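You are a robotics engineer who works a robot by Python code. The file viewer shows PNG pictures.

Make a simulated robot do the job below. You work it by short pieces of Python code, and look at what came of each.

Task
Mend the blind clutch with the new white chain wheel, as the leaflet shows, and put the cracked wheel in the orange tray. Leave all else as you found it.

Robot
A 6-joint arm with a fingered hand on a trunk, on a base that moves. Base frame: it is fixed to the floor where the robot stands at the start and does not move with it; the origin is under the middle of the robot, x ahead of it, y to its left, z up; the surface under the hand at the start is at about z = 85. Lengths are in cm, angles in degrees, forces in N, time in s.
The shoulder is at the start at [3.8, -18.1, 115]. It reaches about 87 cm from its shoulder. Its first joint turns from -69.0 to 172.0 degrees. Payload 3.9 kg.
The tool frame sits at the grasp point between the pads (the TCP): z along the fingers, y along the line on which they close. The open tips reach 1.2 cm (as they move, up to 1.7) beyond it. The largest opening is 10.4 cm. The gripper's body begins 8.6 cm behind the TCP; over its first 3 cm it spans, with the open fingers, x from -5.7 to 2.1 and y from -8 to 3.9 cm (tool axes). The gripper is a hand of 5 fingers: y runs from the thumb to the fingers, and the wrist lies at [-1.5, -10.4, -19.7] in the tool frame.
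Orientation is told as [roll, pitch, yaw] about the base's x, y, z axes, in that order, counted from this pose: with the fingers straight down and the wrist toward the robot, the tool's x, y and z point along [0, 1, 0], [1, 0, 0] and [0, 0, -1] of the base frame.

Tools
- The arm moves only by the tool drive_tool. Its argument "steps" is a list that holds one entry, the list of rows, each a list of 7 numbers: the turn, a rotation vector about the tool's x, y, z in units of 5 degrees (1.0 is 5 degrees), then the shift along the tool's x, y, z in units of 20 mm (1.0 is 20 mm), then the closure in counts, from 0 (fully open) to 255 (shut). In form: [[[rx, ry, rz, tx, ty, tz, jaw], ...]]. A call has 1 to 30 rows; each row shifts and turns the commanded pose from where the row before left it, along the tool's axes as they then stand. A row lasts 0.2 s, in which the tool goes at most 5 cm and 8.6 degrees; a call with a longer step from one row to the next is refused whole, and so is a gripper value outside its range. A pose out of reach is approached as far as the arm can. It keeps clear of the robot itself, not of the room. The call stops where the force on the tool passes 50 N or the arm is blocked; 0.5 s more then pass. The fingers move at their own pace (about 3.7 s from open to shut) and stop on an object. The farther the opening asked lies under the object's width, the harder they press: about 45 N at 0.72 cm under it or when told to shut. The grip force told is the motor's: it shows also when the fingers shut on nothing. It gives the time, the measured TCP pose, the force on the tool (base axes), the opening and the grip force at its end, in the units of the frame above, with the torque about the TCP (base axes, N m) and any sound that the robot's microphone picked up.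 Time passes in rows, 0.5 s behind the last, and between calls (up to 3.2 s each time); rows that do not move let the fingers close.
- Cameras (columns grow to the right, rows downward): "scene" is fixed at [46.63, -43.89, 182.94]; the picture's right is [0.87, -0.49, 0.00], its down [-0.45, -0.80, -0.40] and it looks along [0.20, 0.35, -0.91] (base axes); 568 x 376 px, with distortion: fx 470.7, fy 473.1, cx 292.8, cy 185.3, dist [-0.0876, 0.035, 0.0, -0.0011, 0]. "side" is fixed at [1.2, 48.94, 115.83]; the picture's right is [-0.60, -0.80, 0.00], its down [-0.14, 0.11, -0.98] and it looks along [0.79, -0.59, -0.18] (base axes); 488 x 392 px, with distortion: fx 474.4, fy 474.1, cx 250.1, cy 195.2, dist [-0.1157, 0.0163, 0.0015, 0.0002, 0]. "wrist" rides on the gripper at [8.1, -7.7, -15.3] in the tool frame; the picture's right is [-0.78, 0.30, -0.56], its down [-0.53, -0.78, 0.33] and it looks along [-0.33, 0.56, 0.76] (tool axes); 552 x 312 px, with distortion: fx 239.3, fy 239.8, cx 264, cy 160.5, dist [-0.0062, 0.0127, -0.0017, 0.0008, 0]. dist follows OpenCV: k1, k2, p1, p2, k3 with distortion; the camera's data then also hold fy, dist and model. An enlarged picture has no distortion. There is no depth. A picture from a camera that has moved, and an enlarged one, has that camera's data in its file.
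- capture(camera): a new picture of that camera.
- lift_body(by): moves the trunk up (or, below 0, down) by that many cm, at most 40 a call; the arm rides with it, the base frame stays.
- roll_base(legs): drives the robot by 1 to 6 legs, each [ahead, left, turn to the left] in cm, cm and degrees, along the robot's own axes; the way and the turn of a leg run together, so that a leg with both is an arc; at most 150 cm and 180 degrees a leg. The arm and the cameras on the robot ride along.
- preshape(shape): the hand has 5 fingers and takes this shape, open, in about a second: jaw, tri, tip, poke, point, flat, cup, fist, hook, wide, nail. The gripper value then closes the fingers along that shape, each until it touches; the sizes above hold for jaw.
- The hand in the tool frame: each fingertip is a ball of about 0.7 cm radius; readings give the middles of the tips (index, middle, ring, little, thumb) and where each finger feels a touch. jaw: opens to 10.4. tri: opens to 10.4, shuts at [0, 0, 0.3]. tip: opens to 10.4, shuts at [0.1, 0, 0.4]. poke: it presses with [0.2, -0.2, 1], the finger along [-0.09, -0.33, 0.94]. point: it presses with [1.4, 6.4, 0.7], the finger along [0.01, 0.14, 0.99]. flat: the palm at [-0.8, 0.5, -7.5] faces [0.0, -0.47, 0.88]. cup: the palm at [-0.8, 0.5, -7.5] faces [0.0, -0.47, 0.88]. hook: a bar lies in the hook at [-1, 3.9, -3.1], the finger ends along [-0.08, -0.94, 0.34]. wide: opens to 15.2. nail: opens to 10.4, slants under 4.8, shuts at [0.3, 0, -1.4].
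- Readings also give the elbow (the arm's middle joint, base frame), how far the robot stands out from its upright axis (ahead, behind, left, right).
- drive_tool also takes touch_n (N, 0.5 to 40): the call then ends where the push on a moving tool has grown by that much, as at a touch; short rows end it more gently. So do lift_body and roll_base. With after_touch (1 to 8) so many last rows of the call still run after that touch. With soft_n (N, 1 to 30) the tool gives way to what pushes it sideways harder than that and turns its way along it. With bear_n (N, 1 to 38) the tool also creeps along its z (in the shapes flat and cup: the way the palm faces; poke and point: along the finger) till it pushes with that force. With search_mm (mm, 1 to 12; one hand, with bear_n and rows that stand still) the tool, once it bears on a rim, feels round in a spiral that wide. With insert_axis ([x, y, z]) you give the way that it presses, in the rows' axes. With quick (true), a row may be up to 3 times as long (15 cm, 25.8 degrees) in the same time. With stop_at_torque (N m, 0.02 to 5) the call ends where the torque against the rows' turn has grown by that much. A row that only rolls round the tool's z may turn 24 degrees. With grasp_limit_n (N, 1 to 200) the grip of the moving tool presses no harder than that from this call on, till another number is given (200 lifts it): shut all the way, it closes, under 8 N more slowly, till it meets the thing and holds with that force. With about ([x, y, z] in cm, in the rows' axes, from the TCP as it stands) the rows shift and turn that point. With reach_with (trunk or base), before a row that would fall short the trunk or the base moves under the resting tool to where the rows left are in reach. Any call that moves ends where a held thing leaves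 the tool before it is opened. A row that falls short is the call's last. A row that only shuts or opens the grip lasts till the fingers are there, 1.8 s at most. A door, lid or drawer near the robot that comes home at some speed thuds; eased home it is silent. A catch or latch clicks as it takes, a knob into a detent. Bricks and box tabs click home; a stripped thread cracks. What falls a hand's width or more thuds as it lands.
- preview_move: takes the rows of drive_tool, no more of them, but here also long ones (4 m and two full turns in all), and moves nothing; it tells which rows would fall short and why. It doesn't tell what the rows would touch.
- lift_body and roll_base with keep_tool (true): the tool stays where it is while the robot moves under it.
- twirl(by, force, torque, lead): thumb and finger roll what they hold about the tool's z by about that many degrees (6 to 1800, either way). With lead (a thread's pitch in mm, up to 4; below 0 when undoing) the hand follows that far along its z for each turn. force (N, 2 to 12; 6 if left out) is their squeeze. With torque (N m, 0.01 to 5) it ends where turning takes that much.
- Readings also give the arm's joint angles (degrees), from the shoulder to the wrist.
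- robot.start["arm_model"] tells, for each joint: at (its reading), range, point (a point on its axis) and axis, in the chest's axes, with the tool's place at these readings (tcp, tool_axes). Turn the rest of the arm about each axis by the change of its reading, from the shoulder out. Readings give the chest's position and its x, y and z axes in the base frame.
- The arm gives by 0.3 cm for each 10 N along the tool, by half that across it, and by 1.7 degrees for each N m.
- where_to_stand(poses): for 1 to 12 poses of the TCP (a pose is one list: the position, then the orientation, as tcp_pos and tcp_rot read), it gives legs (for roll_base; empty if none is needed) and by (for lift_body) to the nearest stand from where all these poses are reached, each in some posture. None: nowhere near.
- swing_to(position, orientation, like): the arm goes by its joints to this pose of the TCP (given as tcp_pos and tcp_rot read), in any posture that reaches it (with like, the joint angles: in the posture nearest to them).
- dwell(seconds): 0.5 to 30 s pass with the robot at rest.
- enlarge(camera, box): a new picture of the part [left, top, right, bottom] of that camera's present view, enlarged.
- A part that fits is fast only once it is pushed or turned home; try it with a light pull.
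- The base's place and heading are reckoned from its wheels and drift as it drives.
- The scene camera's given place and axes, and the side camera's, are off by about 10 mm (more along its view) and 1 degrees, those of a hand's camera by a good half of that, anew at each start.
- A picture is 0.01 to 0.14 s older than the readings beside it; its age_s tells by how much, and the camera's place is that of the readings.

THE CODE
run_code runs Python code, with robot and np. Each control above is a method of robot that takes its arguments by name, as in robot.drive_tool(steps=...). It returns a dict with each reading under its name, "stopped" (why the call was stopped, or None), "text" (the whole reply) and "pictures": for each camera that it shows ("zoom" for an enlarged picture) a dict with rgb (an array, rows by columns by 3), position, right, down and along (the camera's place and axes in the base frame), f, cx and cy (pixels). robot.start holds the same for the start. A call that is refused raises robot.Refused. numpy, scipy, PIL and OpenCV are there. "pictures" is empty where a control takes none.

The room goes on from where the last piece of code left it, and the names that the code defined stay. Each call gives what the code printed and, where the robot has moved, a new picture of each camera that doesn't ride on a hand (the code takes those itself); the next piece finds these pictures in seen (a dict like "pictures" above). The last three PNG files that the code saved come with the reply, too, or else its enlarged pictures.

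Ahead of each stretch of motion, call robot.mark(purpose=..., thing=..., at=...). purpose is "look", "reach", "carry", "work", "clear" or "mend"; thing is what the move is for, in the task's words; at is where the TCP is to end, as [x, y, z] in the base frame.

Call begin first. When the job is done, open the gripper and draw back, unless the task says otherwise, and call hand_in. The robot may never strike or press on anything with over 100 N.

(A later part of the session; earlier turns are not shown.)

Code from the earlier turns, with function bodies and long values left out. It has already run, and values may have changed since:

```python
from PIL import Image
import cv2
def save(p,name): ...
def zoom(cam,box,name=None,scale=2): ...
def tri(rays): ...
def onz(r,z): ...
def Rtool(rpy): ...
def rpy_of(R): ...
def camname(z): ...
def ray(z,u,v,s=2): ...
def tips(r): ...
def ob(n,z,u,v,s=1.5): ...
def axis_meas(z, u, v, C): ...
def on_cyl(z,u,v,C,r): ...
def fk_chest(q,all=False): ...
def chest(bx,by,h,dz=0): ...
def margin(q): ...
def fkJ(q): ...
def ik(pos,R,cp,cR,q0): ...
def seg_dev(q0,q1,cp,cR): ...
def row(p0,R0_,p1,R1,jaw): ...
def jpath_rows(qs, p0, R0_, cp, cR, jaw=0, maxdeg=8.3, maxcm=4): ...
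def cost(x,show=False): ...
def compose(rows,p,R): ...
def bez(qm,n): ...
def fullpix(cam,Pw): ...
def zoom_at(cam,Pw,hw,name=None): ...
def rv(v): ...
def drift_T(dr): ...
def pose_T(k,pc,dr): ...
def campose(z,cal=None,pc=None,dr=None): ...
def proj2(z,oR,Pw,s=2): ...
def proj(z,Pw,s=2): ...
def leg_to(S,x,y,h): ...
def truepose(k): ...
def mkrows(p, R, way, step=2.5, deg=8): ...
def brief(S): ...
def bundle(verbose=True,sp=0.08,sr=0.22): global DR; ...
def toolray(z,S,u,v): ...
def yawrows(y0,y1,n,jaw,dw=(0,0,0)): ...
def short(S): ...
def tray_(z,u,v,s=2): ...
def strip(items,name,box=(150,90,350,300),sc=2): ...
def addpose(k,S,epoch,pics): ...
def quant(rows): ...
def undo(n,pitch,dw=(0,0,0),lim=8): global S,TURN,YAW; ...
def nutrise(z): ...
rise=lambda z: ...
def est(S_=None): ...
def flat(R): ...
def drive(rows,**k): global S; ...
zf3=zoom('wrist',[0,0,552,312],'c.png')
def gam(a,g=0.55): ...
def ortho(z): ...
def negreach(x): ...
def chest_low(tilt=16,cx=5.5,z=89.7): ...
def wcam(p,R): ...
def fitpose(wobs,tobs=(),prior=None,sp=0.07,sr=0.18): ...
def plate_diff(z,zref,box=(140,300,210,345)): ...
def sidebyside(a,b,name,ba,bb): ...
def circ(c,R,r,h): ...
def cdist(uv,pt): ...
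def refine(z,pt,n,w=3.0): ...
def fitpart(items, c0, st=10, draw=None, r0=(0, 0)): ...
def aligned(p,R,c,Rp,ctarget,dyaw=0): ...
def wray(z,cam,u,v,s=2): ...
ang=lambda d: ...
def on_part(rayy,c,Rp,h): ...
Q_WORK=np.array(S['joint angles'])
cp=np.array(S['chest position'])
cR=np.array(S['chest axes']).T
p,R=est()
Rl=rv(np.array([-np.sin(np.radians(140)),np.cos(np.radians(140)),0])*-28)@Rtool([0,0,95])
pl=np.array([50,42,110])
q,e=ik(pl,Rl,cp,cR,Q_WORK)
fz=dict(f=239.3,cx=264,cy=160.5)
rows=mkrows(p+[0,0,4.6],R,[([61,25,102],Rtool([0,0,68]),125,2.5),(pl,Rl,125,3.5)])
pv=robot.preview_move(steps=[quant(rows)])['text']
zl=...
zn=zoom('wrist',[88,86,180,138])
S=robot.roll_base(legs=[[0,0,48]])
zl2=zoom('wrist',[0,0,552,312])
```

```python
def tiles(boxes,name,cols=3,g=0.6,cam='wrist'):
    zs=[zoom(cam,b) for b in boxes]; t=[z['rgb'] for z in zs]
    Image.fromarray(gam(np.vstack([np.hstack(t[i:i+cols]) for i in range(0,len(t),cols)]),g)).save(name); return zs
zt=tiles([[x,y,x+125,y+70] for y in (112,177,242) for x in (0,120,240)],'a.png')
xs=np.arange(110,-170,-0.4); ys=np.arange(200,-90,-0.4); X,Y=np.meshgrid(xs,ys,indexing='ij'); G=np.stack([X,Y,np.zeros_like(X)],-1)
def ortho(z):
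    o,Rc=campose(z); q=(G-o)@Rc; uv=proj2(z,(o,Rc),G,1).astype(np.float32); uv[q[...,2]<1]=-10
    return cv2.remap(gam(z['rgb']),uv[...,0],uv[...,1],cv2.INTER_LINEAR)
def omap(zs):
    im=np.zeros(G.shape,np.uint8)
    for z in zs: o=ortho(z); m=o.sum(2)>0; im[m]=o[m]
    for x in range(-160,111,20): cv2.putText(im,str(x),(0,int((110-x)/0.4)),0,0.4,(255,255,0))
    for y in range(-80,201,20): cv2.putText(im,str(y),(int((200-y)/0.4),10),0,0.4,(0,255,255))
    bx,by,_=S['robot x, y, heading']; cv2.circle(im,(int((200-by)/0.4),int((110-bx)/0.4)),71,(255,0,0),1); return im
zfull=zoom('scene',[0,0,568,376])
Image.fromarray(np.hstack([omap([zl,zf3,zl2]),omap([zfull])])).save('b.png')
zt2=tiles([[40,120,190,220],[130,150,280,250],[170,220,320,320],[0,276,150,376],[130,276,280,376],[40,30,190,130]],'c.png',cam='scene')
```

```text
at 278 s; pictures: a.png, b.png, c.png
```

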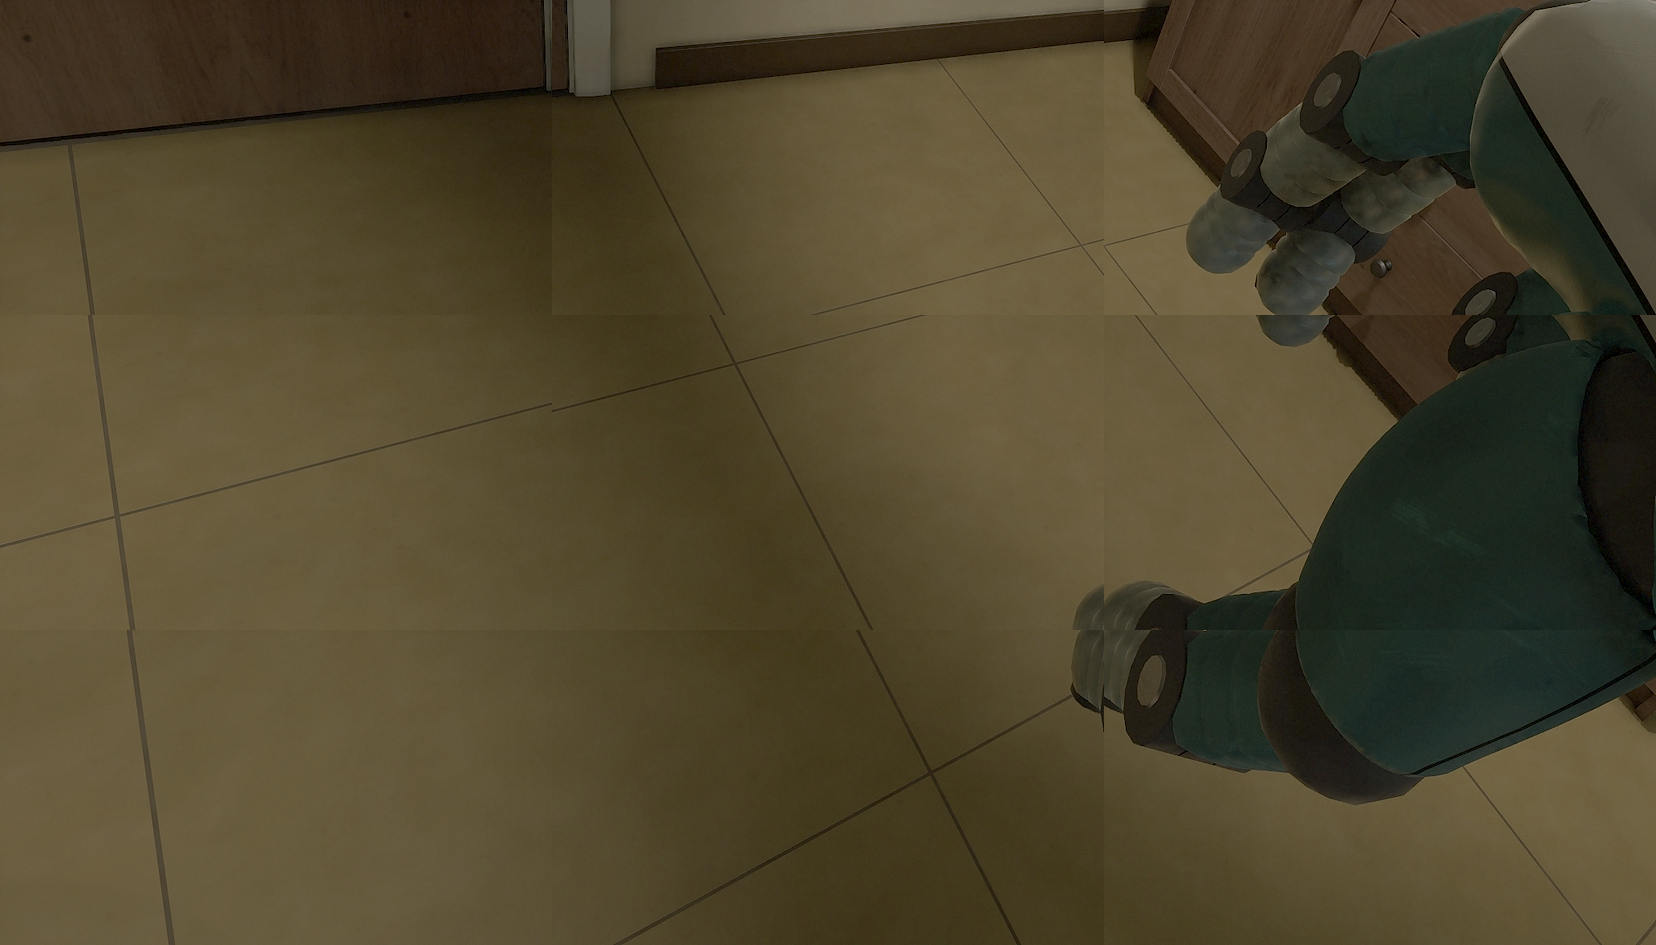

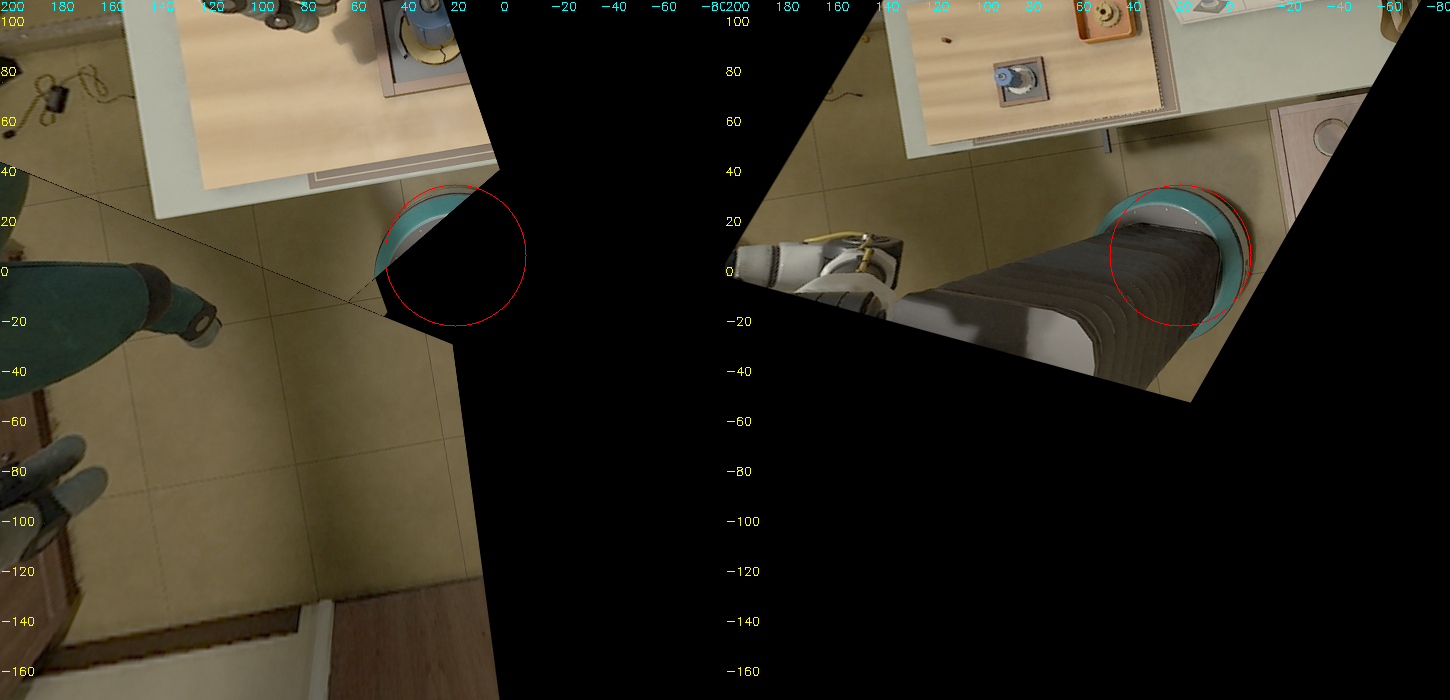

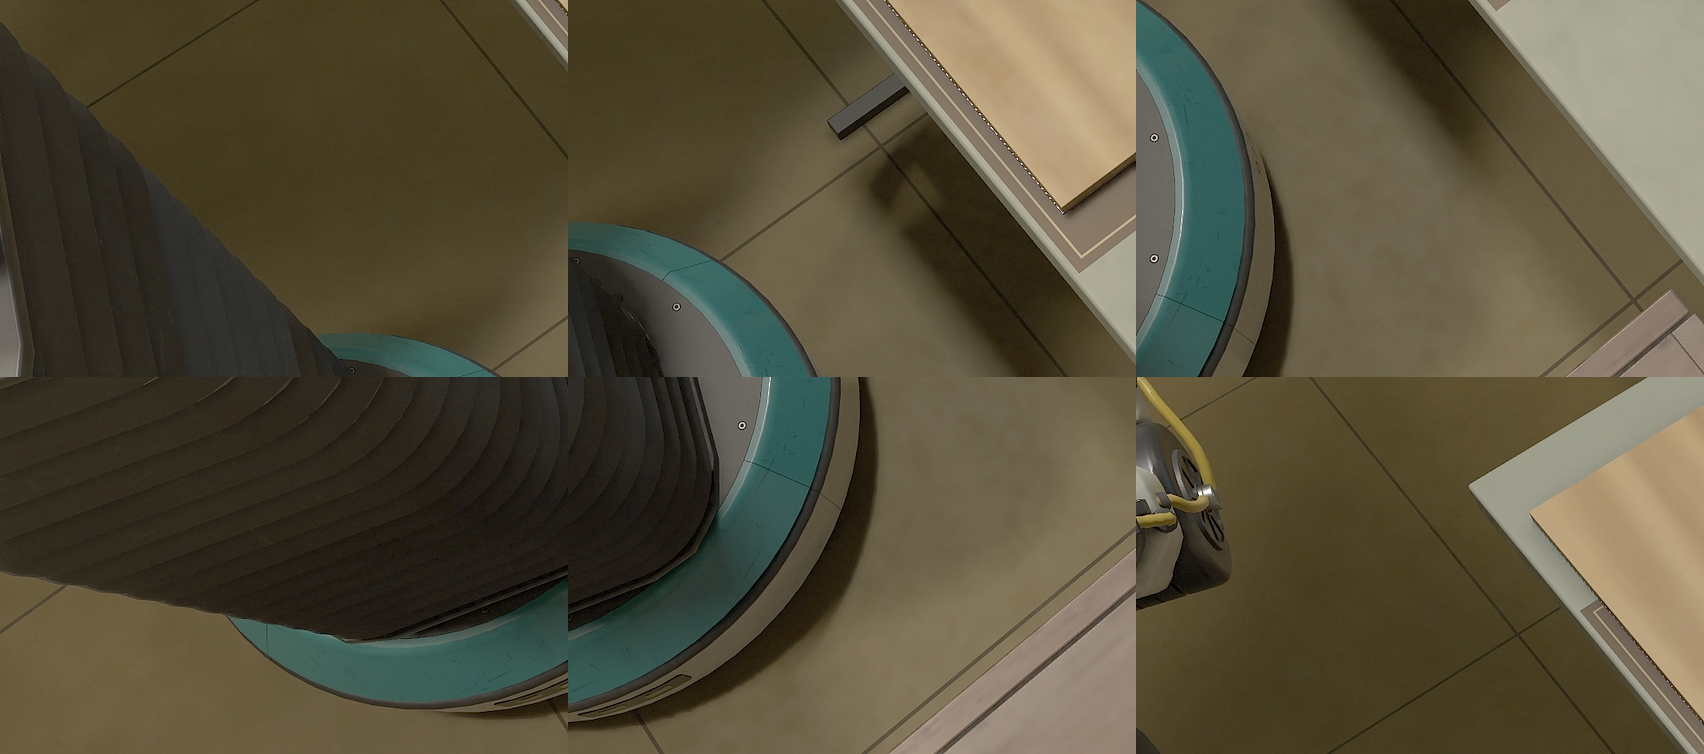

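```python
cp=np.array(S['chest position']); cR=np.array(S['chest axes']).T
p,R=np.array(S['tcp_pos']),Rtool(S['tcp_rot']); pl=np.array([14,72,98]); Rl=rv(np.array([-np.sin(np.radians(290)),np.cos(np.radians(290)),0])*-12)@Rtool([0,0,145])
q,e=ik(pl,Rl,cp,cR,S['joint angles']); print(q,e,Rl[:,2],wcam(pl,Rl)[0])
bx,by,bh=S['robot x, y, heading']; print(proj2(fz,wcam(pl,Rl),[[bx+30*np.cos(a),by+30*np.sin(a),0] for a in np.radians([20,50,80,110,140])],1))
rows=mkrows(p,R,[(pl,Rl,125,3.0)])
pv=robot.preview_move(steps=[quant(rows)])['text']; print(pv)
if pv.startswith('every'):
    robot.mark(purpose='look',thing='fallen brass nut',at=pl.tolist()); drive(rows)
    zl3=zoom('wrist',[0,0,552,312]); Image.fromarray(gam(zl3['rgb'],0.6)).resize((1656,945),Image.LANCZOS).save('b.png')
```

```text
[  46.406  -21.966    0.      69.551    9.438 -103.598  -43.482] 3.9859792227696895e-05 [ 0.071 -0.195 -0.978] [ 14.271  64.154 115.164]
[[ 45.068 311.904]
 [ 89.467 274.235]
 [108.69  232.046]
 [103.197 193.635]
 [ 75.568 164.904]]
would fall short: row 3, 4, 5 (row 3: the arm would meet the robot's body; short by 0.4 cm and 1.0 degrees; another posture of the arm reaches the last pose; with reach_with the robot looks for a place from which the rows are in reach)
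fingertips at the last pose, as now bent (base frame): [[10.7, 73.1, 97.1], [11.7, 74.6, 96.9], [15.6, 74.7, 103.3], [16.2, 75.7, 103.7], [16.7, 70.1, 98.2]]
at 278 s; pictures: scene, side
```

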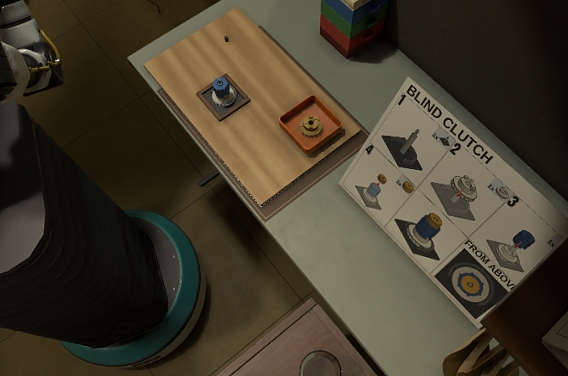

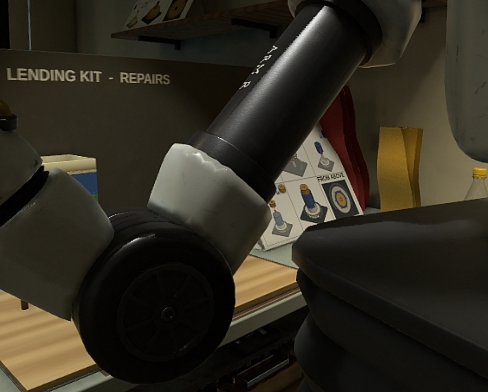

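```python
pl=np.array([22,78,98]); Rl=rv(np.array([-np.sin(np.radians(290)),np.cos(np.radians(290)),0])*-10)@Rtool([0,0,155])
q,e=ik(pl,Rl,cp,cR,S['joint angles']); print(q,e,wcam(pl,Rl)[0])
rows=mkrows(p,R,[(pl,Rl,125,3.0)])
pv=robot.preview_move(steps=[quant(rows)])['text']; print(pv)
if pv.startswith('every'):
    robot.mark(purpose='look',thing='fallen brass nut',at=pl.tolist()); drive(rows)
    zl3=zoom('wrist',[0,0,552,312]); Image.fromarray(gam(zl3['rgb'],0.6)).resize((1656,945),Image.LANCZOS).save('b.png')
```

```text
[ 66.209  -9.159   0.     34.767  25.982 -92.882 -59.794] 0.0014309986369138781 [ 24.37   70.016 114.938]
every row is in reach
fingertips at the last pose, as now bent (base frame): [[18.5, 78.5, 97.3], [19.3, 80.2, 97.1], [23.4, 80.8, 103.3], [23.8, 81.9, 103.8], [25.0, 76.6, 98.0]]
clock: 280.0
tcp_pos: [22.08, 78.21, 98.05]
tcp_rot: [7.2, 7.2, 155.5]
ft_force: [-0.7, -0.2, -0.7]
moment: [-0.01, 0.01, 0.01]
width: 5.33
gripper_force: 0.1
fingertips: [[0.9, 3.37, 0.43], [-0.91, 3.36, 0.33], [-2.53, -0.82, -5.62], [-3.68, -0.83, -6.2], [0.01, -3.4, 0.4]]
joint angles: [65.1, -9.4, 0.0, 37.7, 25.7, -94.4, -59.0]
joints allow a turn about the tool's z of: [40.0, 0.0]
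at 280 s; pictures: scene, side, b.png
```

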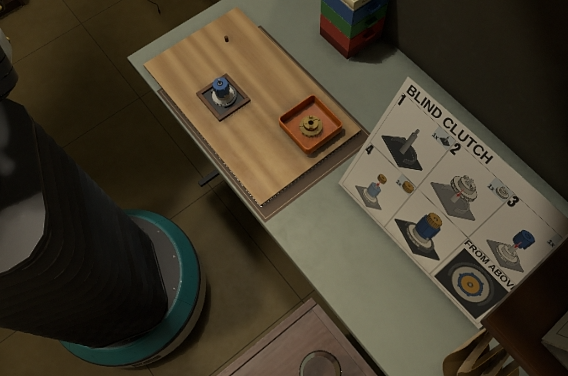

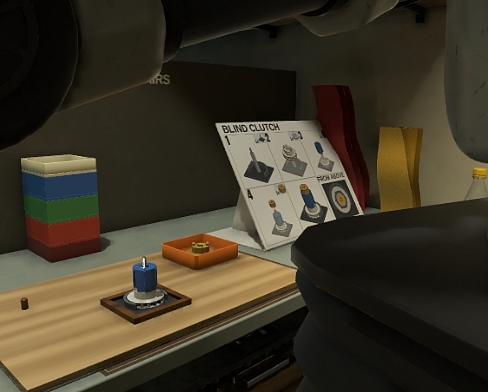

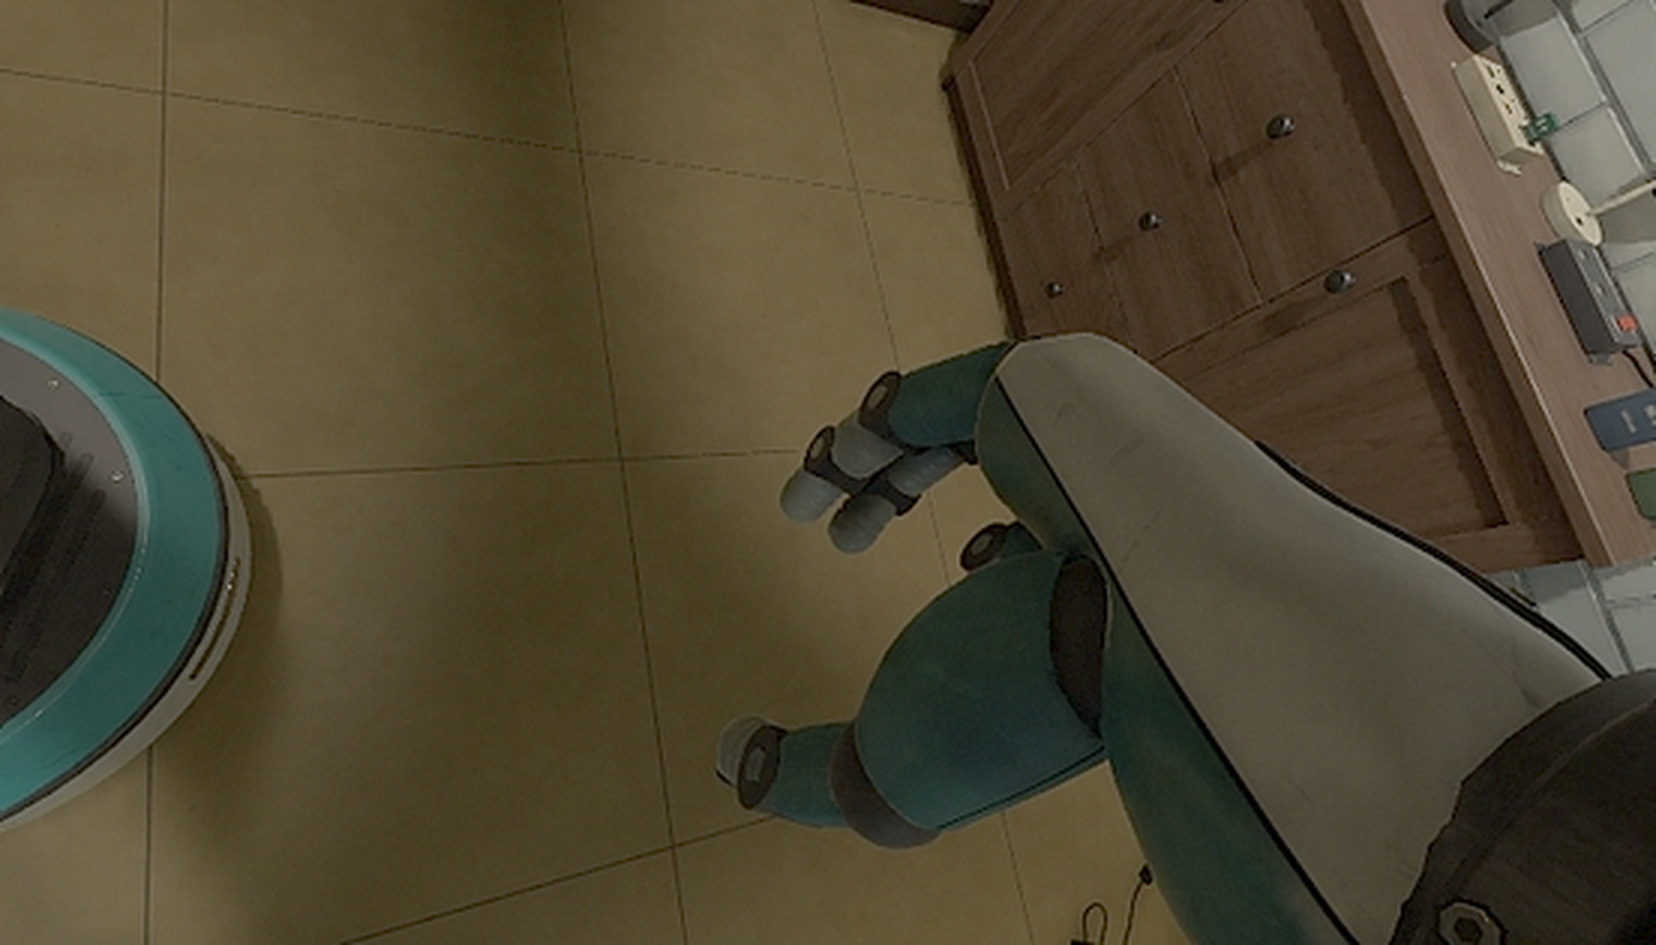

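```python
robot.mark(purpose='look',thing='fallen brass nut',at=[-75,100,98])
S=robot.roll_base(legs=[leg_to(S,-22,72,165)]); print(S['text'])
zl4=zoom('wrist',[0,0,552,312]); Image.fromarray(gam(zl4['rgb'],0.6)).resize((1656,945),Image.LANCZOS).save('b.png')
zs=zoom('scene',[0,140,355,376]); Image.fromarray(gam(zs['rgb'],0.6)).resize((1136,754),Image.LANCZOS).save('a.png')
```

```text
clock: 285.5
tcp_pos: [-80.23, 90.57, 97.96]
tcp_rot: [7.2, 7.0, -120.2]
ft_force: [-0.7, 0.4, 0.0]
moment: [0.01, -0.02, 0.0]
width: 5.33
gripper_force: 0.0
shape: tri
fingertips: [[0.9, 3.37, 0.43], [-0.91, 3.36, 0.33], [-2.53, -0.82, -5.62], [-3.68, -0.83, -6.2], [0.01, -3.4, 0.4]]
joint angles: [64.9, -9.4, 0.0, 37.9, 25.7, -94.5, -58.9]
elbow: [-49.5, 90.53, 118.12]
trunk travel left (down, up): [-39.8, 5.9]
robot x, y, heading: [-21.18, 70.53, 166.0]
stands out: [69.8, 31.2, 28.8, 29.5]
chest position: [-18.85, 70.08, 129.53]
chest axes: [[-0.9701, 0.2424, -0.0117], [-0.2424, -0.9702, 0.0015], [-0.011, 0.0042, 0.9999]]
cut short: leg 1
at 286 s; pictures: scene, side, b.png, a.png
```

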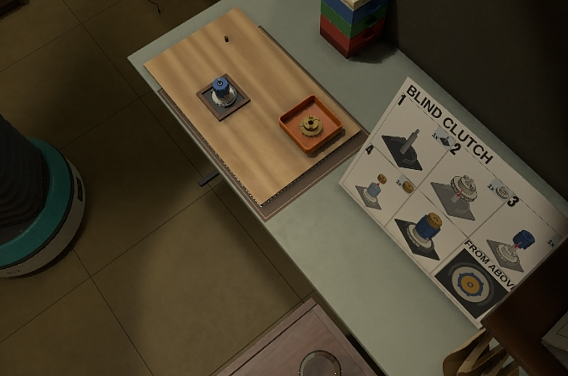

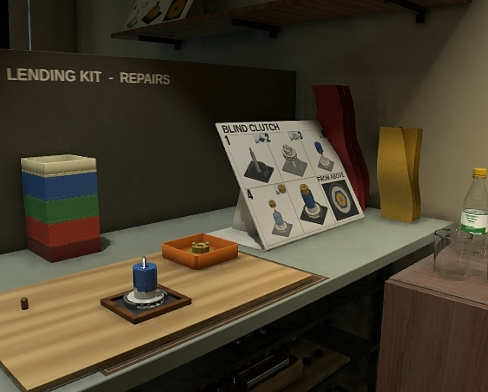

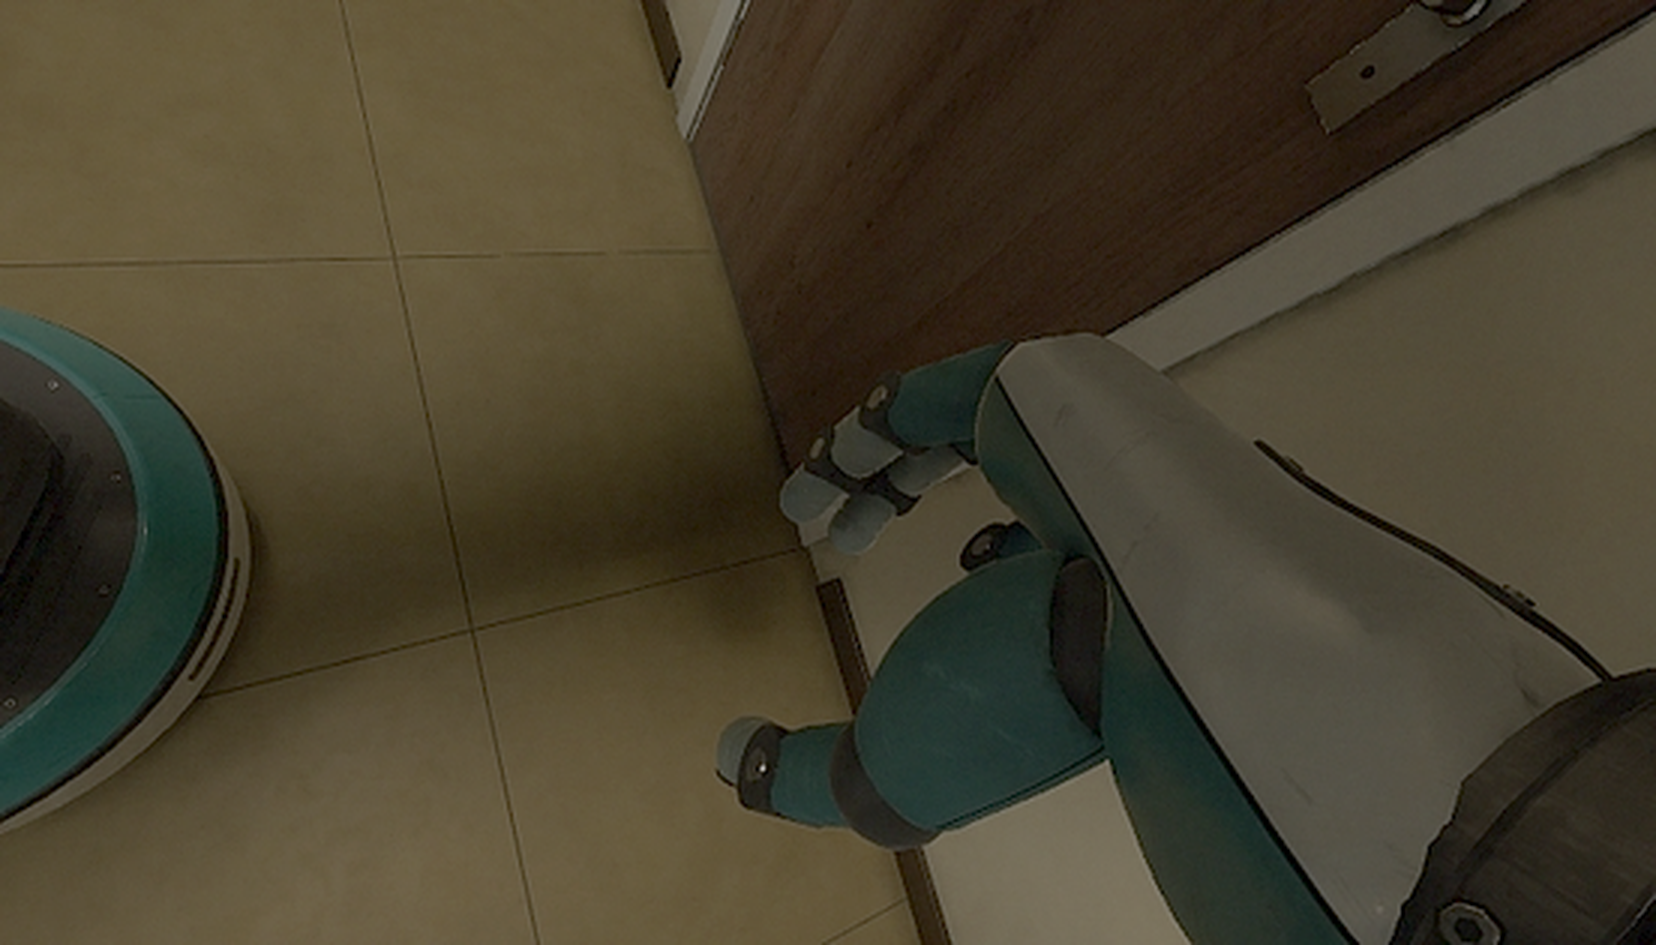

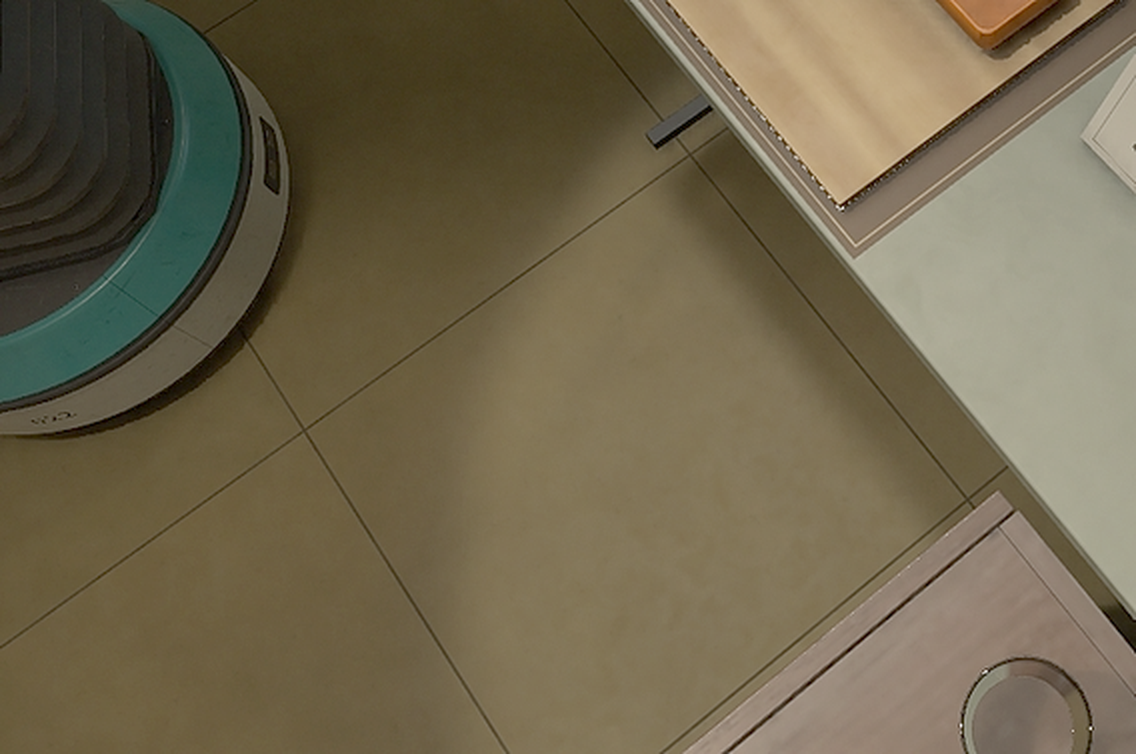

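```python
def state():
    return np.array(S['tcp_pos']),Rtool(S['tcp_rot']),np.array(S['chest position']),np.array(S['chest axes']).T,np.array(S['joint angles'])
def jmove(qt,jaw,via=(),go=True,**k):
    p,R,cp,cR,q0=state(); pts=[q0,*[np.array(v,float) for v in via],np.array(qt,float)]; qs=[]
    for a,b in zip(pts[:-1],pts[1:]): qs+=[a+(b-a)*s for s in np.linspace(0,1,300)]
    rows,_=jpath_rows(qs,p,R,cp,cR,jaw,**k); rows=quant(rows); pv=robot.preview_move(steps=[rows[:30]])['text']; print(len(rows),pv)
    if go and pv.startswith('every') and len(rows)<=30: drive(rows)
    return rows
def look(name):
    z=zoom('wrist',[0,0,552,312]); Image.fromarray(gam(z['rgb'],0.55)).resize((1656,945),Image.LANCZOS).save(name); return z
robot.mark(purpose='look',thing='fallen brass nut',at=[-48,30,108])
jmove([35,-2,0,105,60,-105,-15],125,maxdeg=7.5)
zl5=look('a.png')
```

```text
6 every row is in reach
fingertips at the last pose, as now bent (base frame): [[-70.8, 81.5, 109.5], [-72.1, 82.5, 108.8], [-70.5, 89.1, 111.9], [-71.4, 90.1, 112.0], [-66.7, 86.3, 106.9]]
clock: 287.4
tcp_pos: [-69.13, 84.4, 108.3]
tcp_rot: [24.2, -19.4, -138.3]
ft_force: [0.2, 0.1, 0.3]
moment: [0.01, 0.0, 0.02]
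width: 5.33
gripper_force: 0.0
fingertips: [[0.9, 3.37, 0.43], [-0.91, 3.36, 0.33], [-2.53, -0.82, -5.62], [-3.68, -0.83, -6.2], [0.01, -3.4, 0.4]]
joint angles: [34.9, -2.1, 0.0, 104.9, 59.6, -105.0, -15.2]
joints allow a turn about the tool's z of: [30.0, -40.0]
at 287 s; pictures: scene, side, a.png
```

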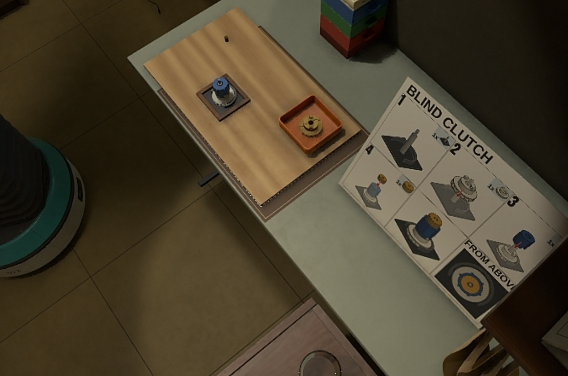

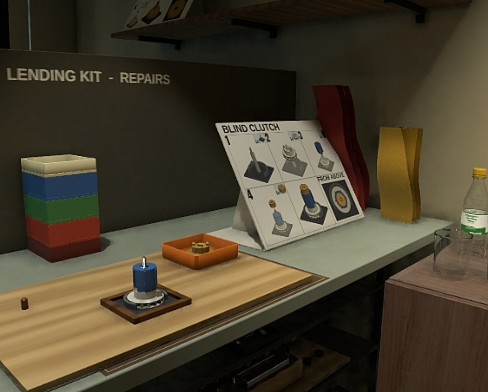

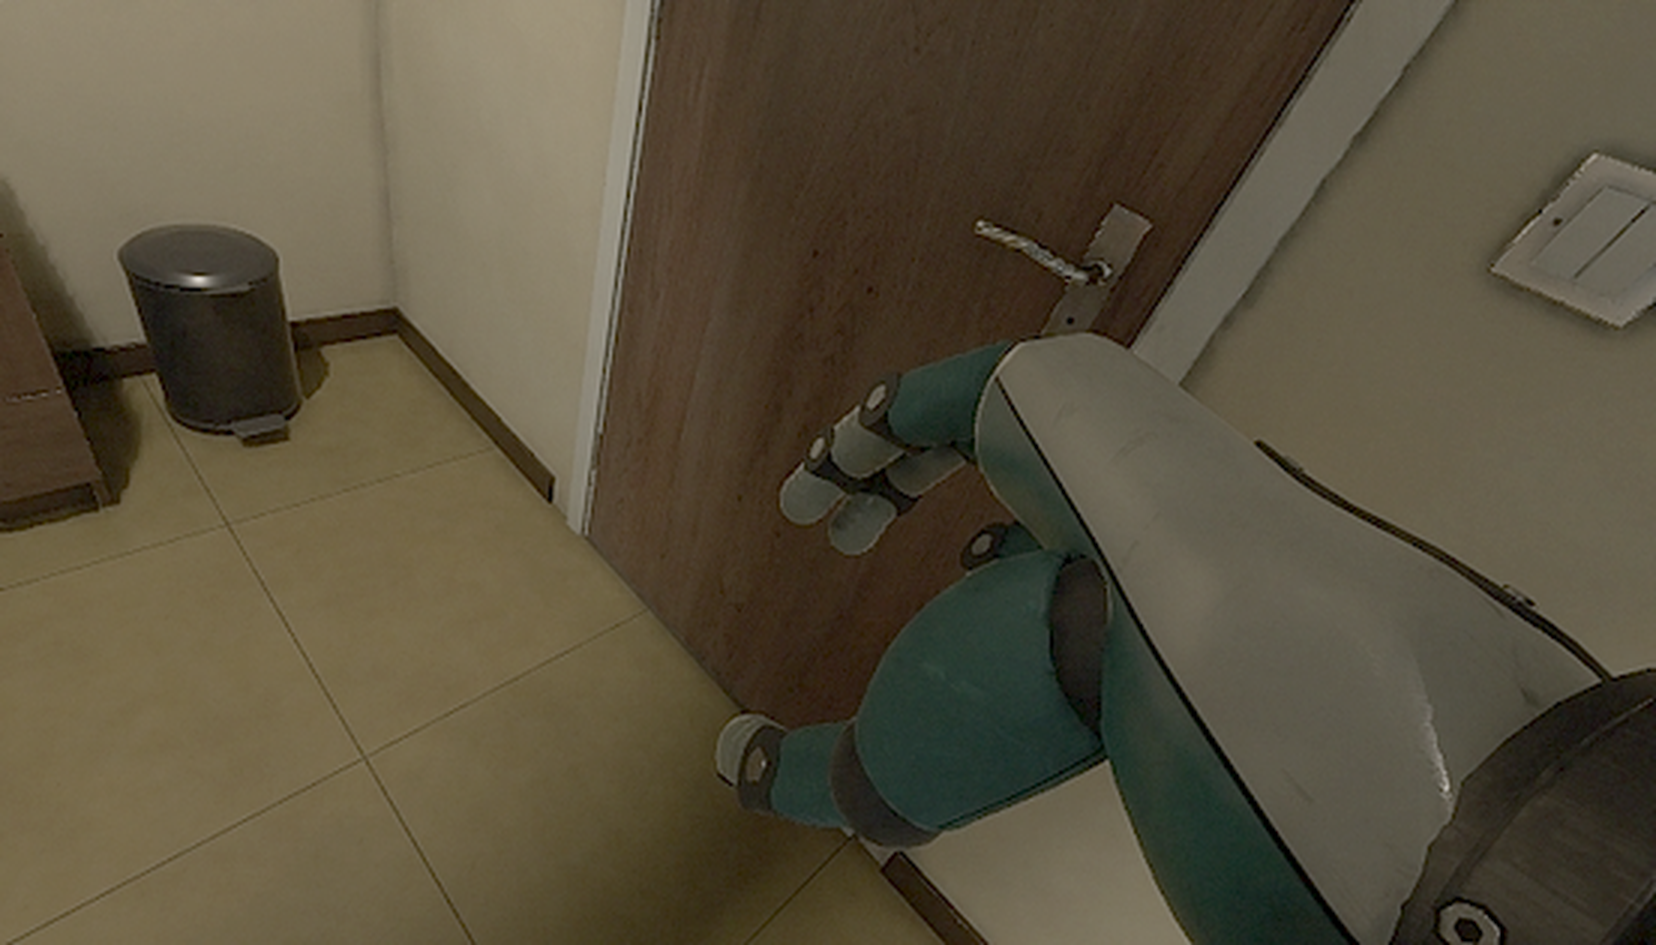

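```python
zt=tiles([[x,y,x+110,y+62] for y in (100,158) for x in (0,105)],'c.png',cols=2,g=0.5)
robot.mark(purpose='look',thing='fallen brass nut',at=[-45,26,108])
S=robot.roll_base(legs=[[0,0,78]]); brief(S)
zl6=look('a.png')
```

```text
clock: 291.0
tcp_pos: [-44.0, 26.35, 108.32]
tcp_rot: [24.3, -19.2, -59.0]
ft_force: [0.2, 0.2, 0.0]
moment: [0.02, 0.01, 0.0]
width: 5.33
gripper_force: 0.1
fingertips: [[0.9, 3.37, 0.43], [-0.91, 3.36, 0.33], [-2.53, -0.82, -5.62], [-3.68, -0.83, -6.2], [0.01, -3.4, 0.4]]
joint angles: [34.9, -2.1, 0.0, 105.0, 59.7, -105.1, -15.1]
at 291 s; pictures: scene, side, c.png, a.png
```

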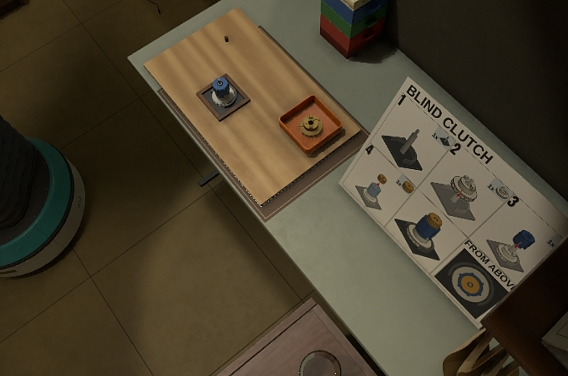

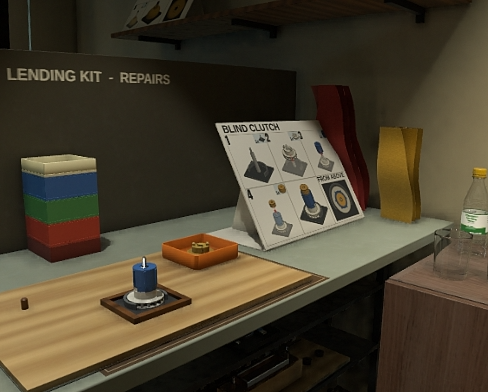

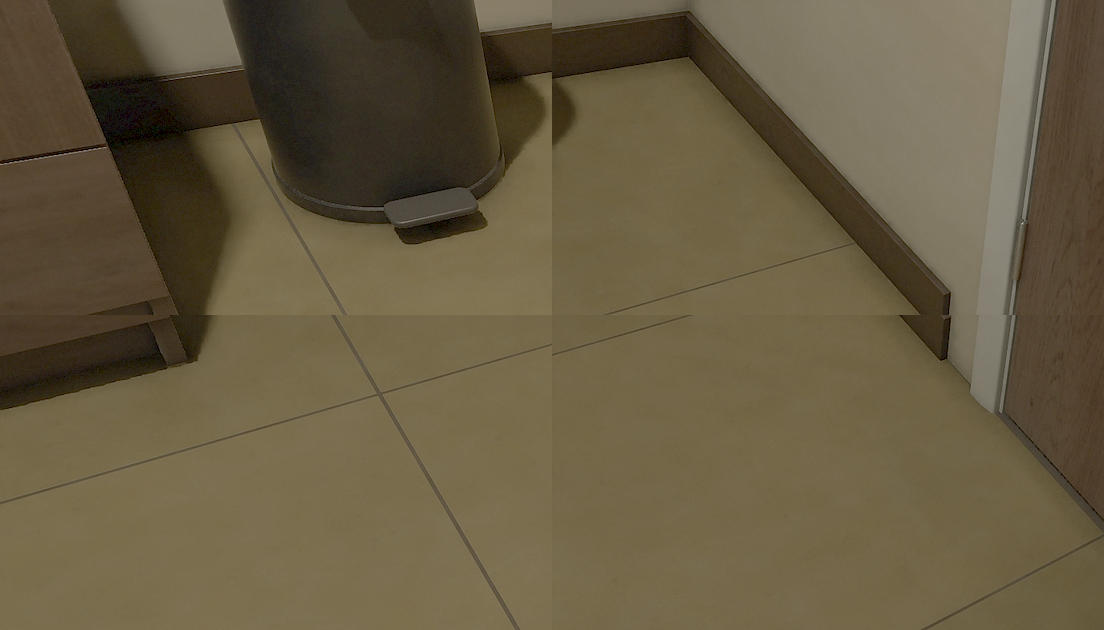

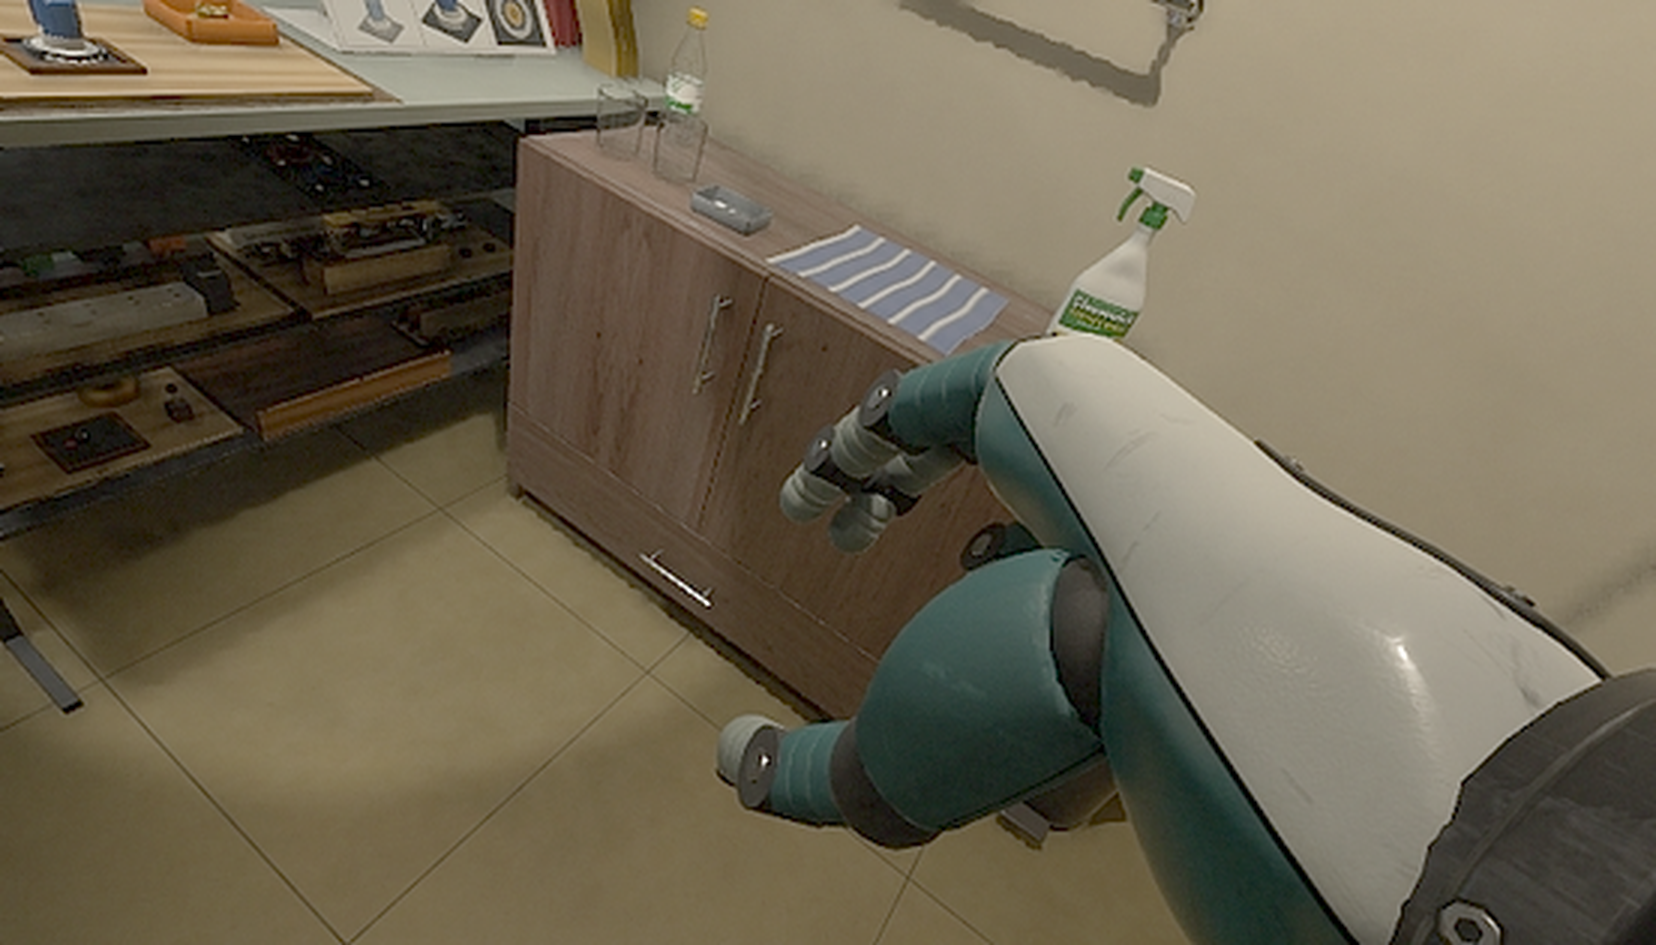

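```python
zt=tiles([[0,150,95,204],[85,115,180,169],[0,195,95,249],[150,150,245,204],[200,195,295,249],[0,100,95,154]],'c.png',cols=3,g=0.45)
robot.mark(purpose='look',thing='fallen brass nut',at=[-5,23,108])
S=robot.roll_base(legs=[[0,0,48]]); brief(S)
zl7=look('a.png')
```

```text
clock: 293.5
tcp_pos: [-3.56, 24.08, 108.32]
tcp_rot: [24.3, -19.2, -10.8]
ft_force: [-0.2, -0.1, 0.0]
moment: [0.02, 0.01, -0.03]
width: 5.33
gripper_force: 0.1
fingertips: [[0.9, 3.37, 0.43], [-0.91, 3.36, 0.33], [-2.53, -0.82, -5.62], [-3.68, -0.83, -6.2], [0.01, -3.4, 0.4]]
joint angles: [34.9, -2.1, 0.0, 105.0, 59.7, -105.1, -15.1]
at 293 s; pictures: scene, side, c.png, a.png
```

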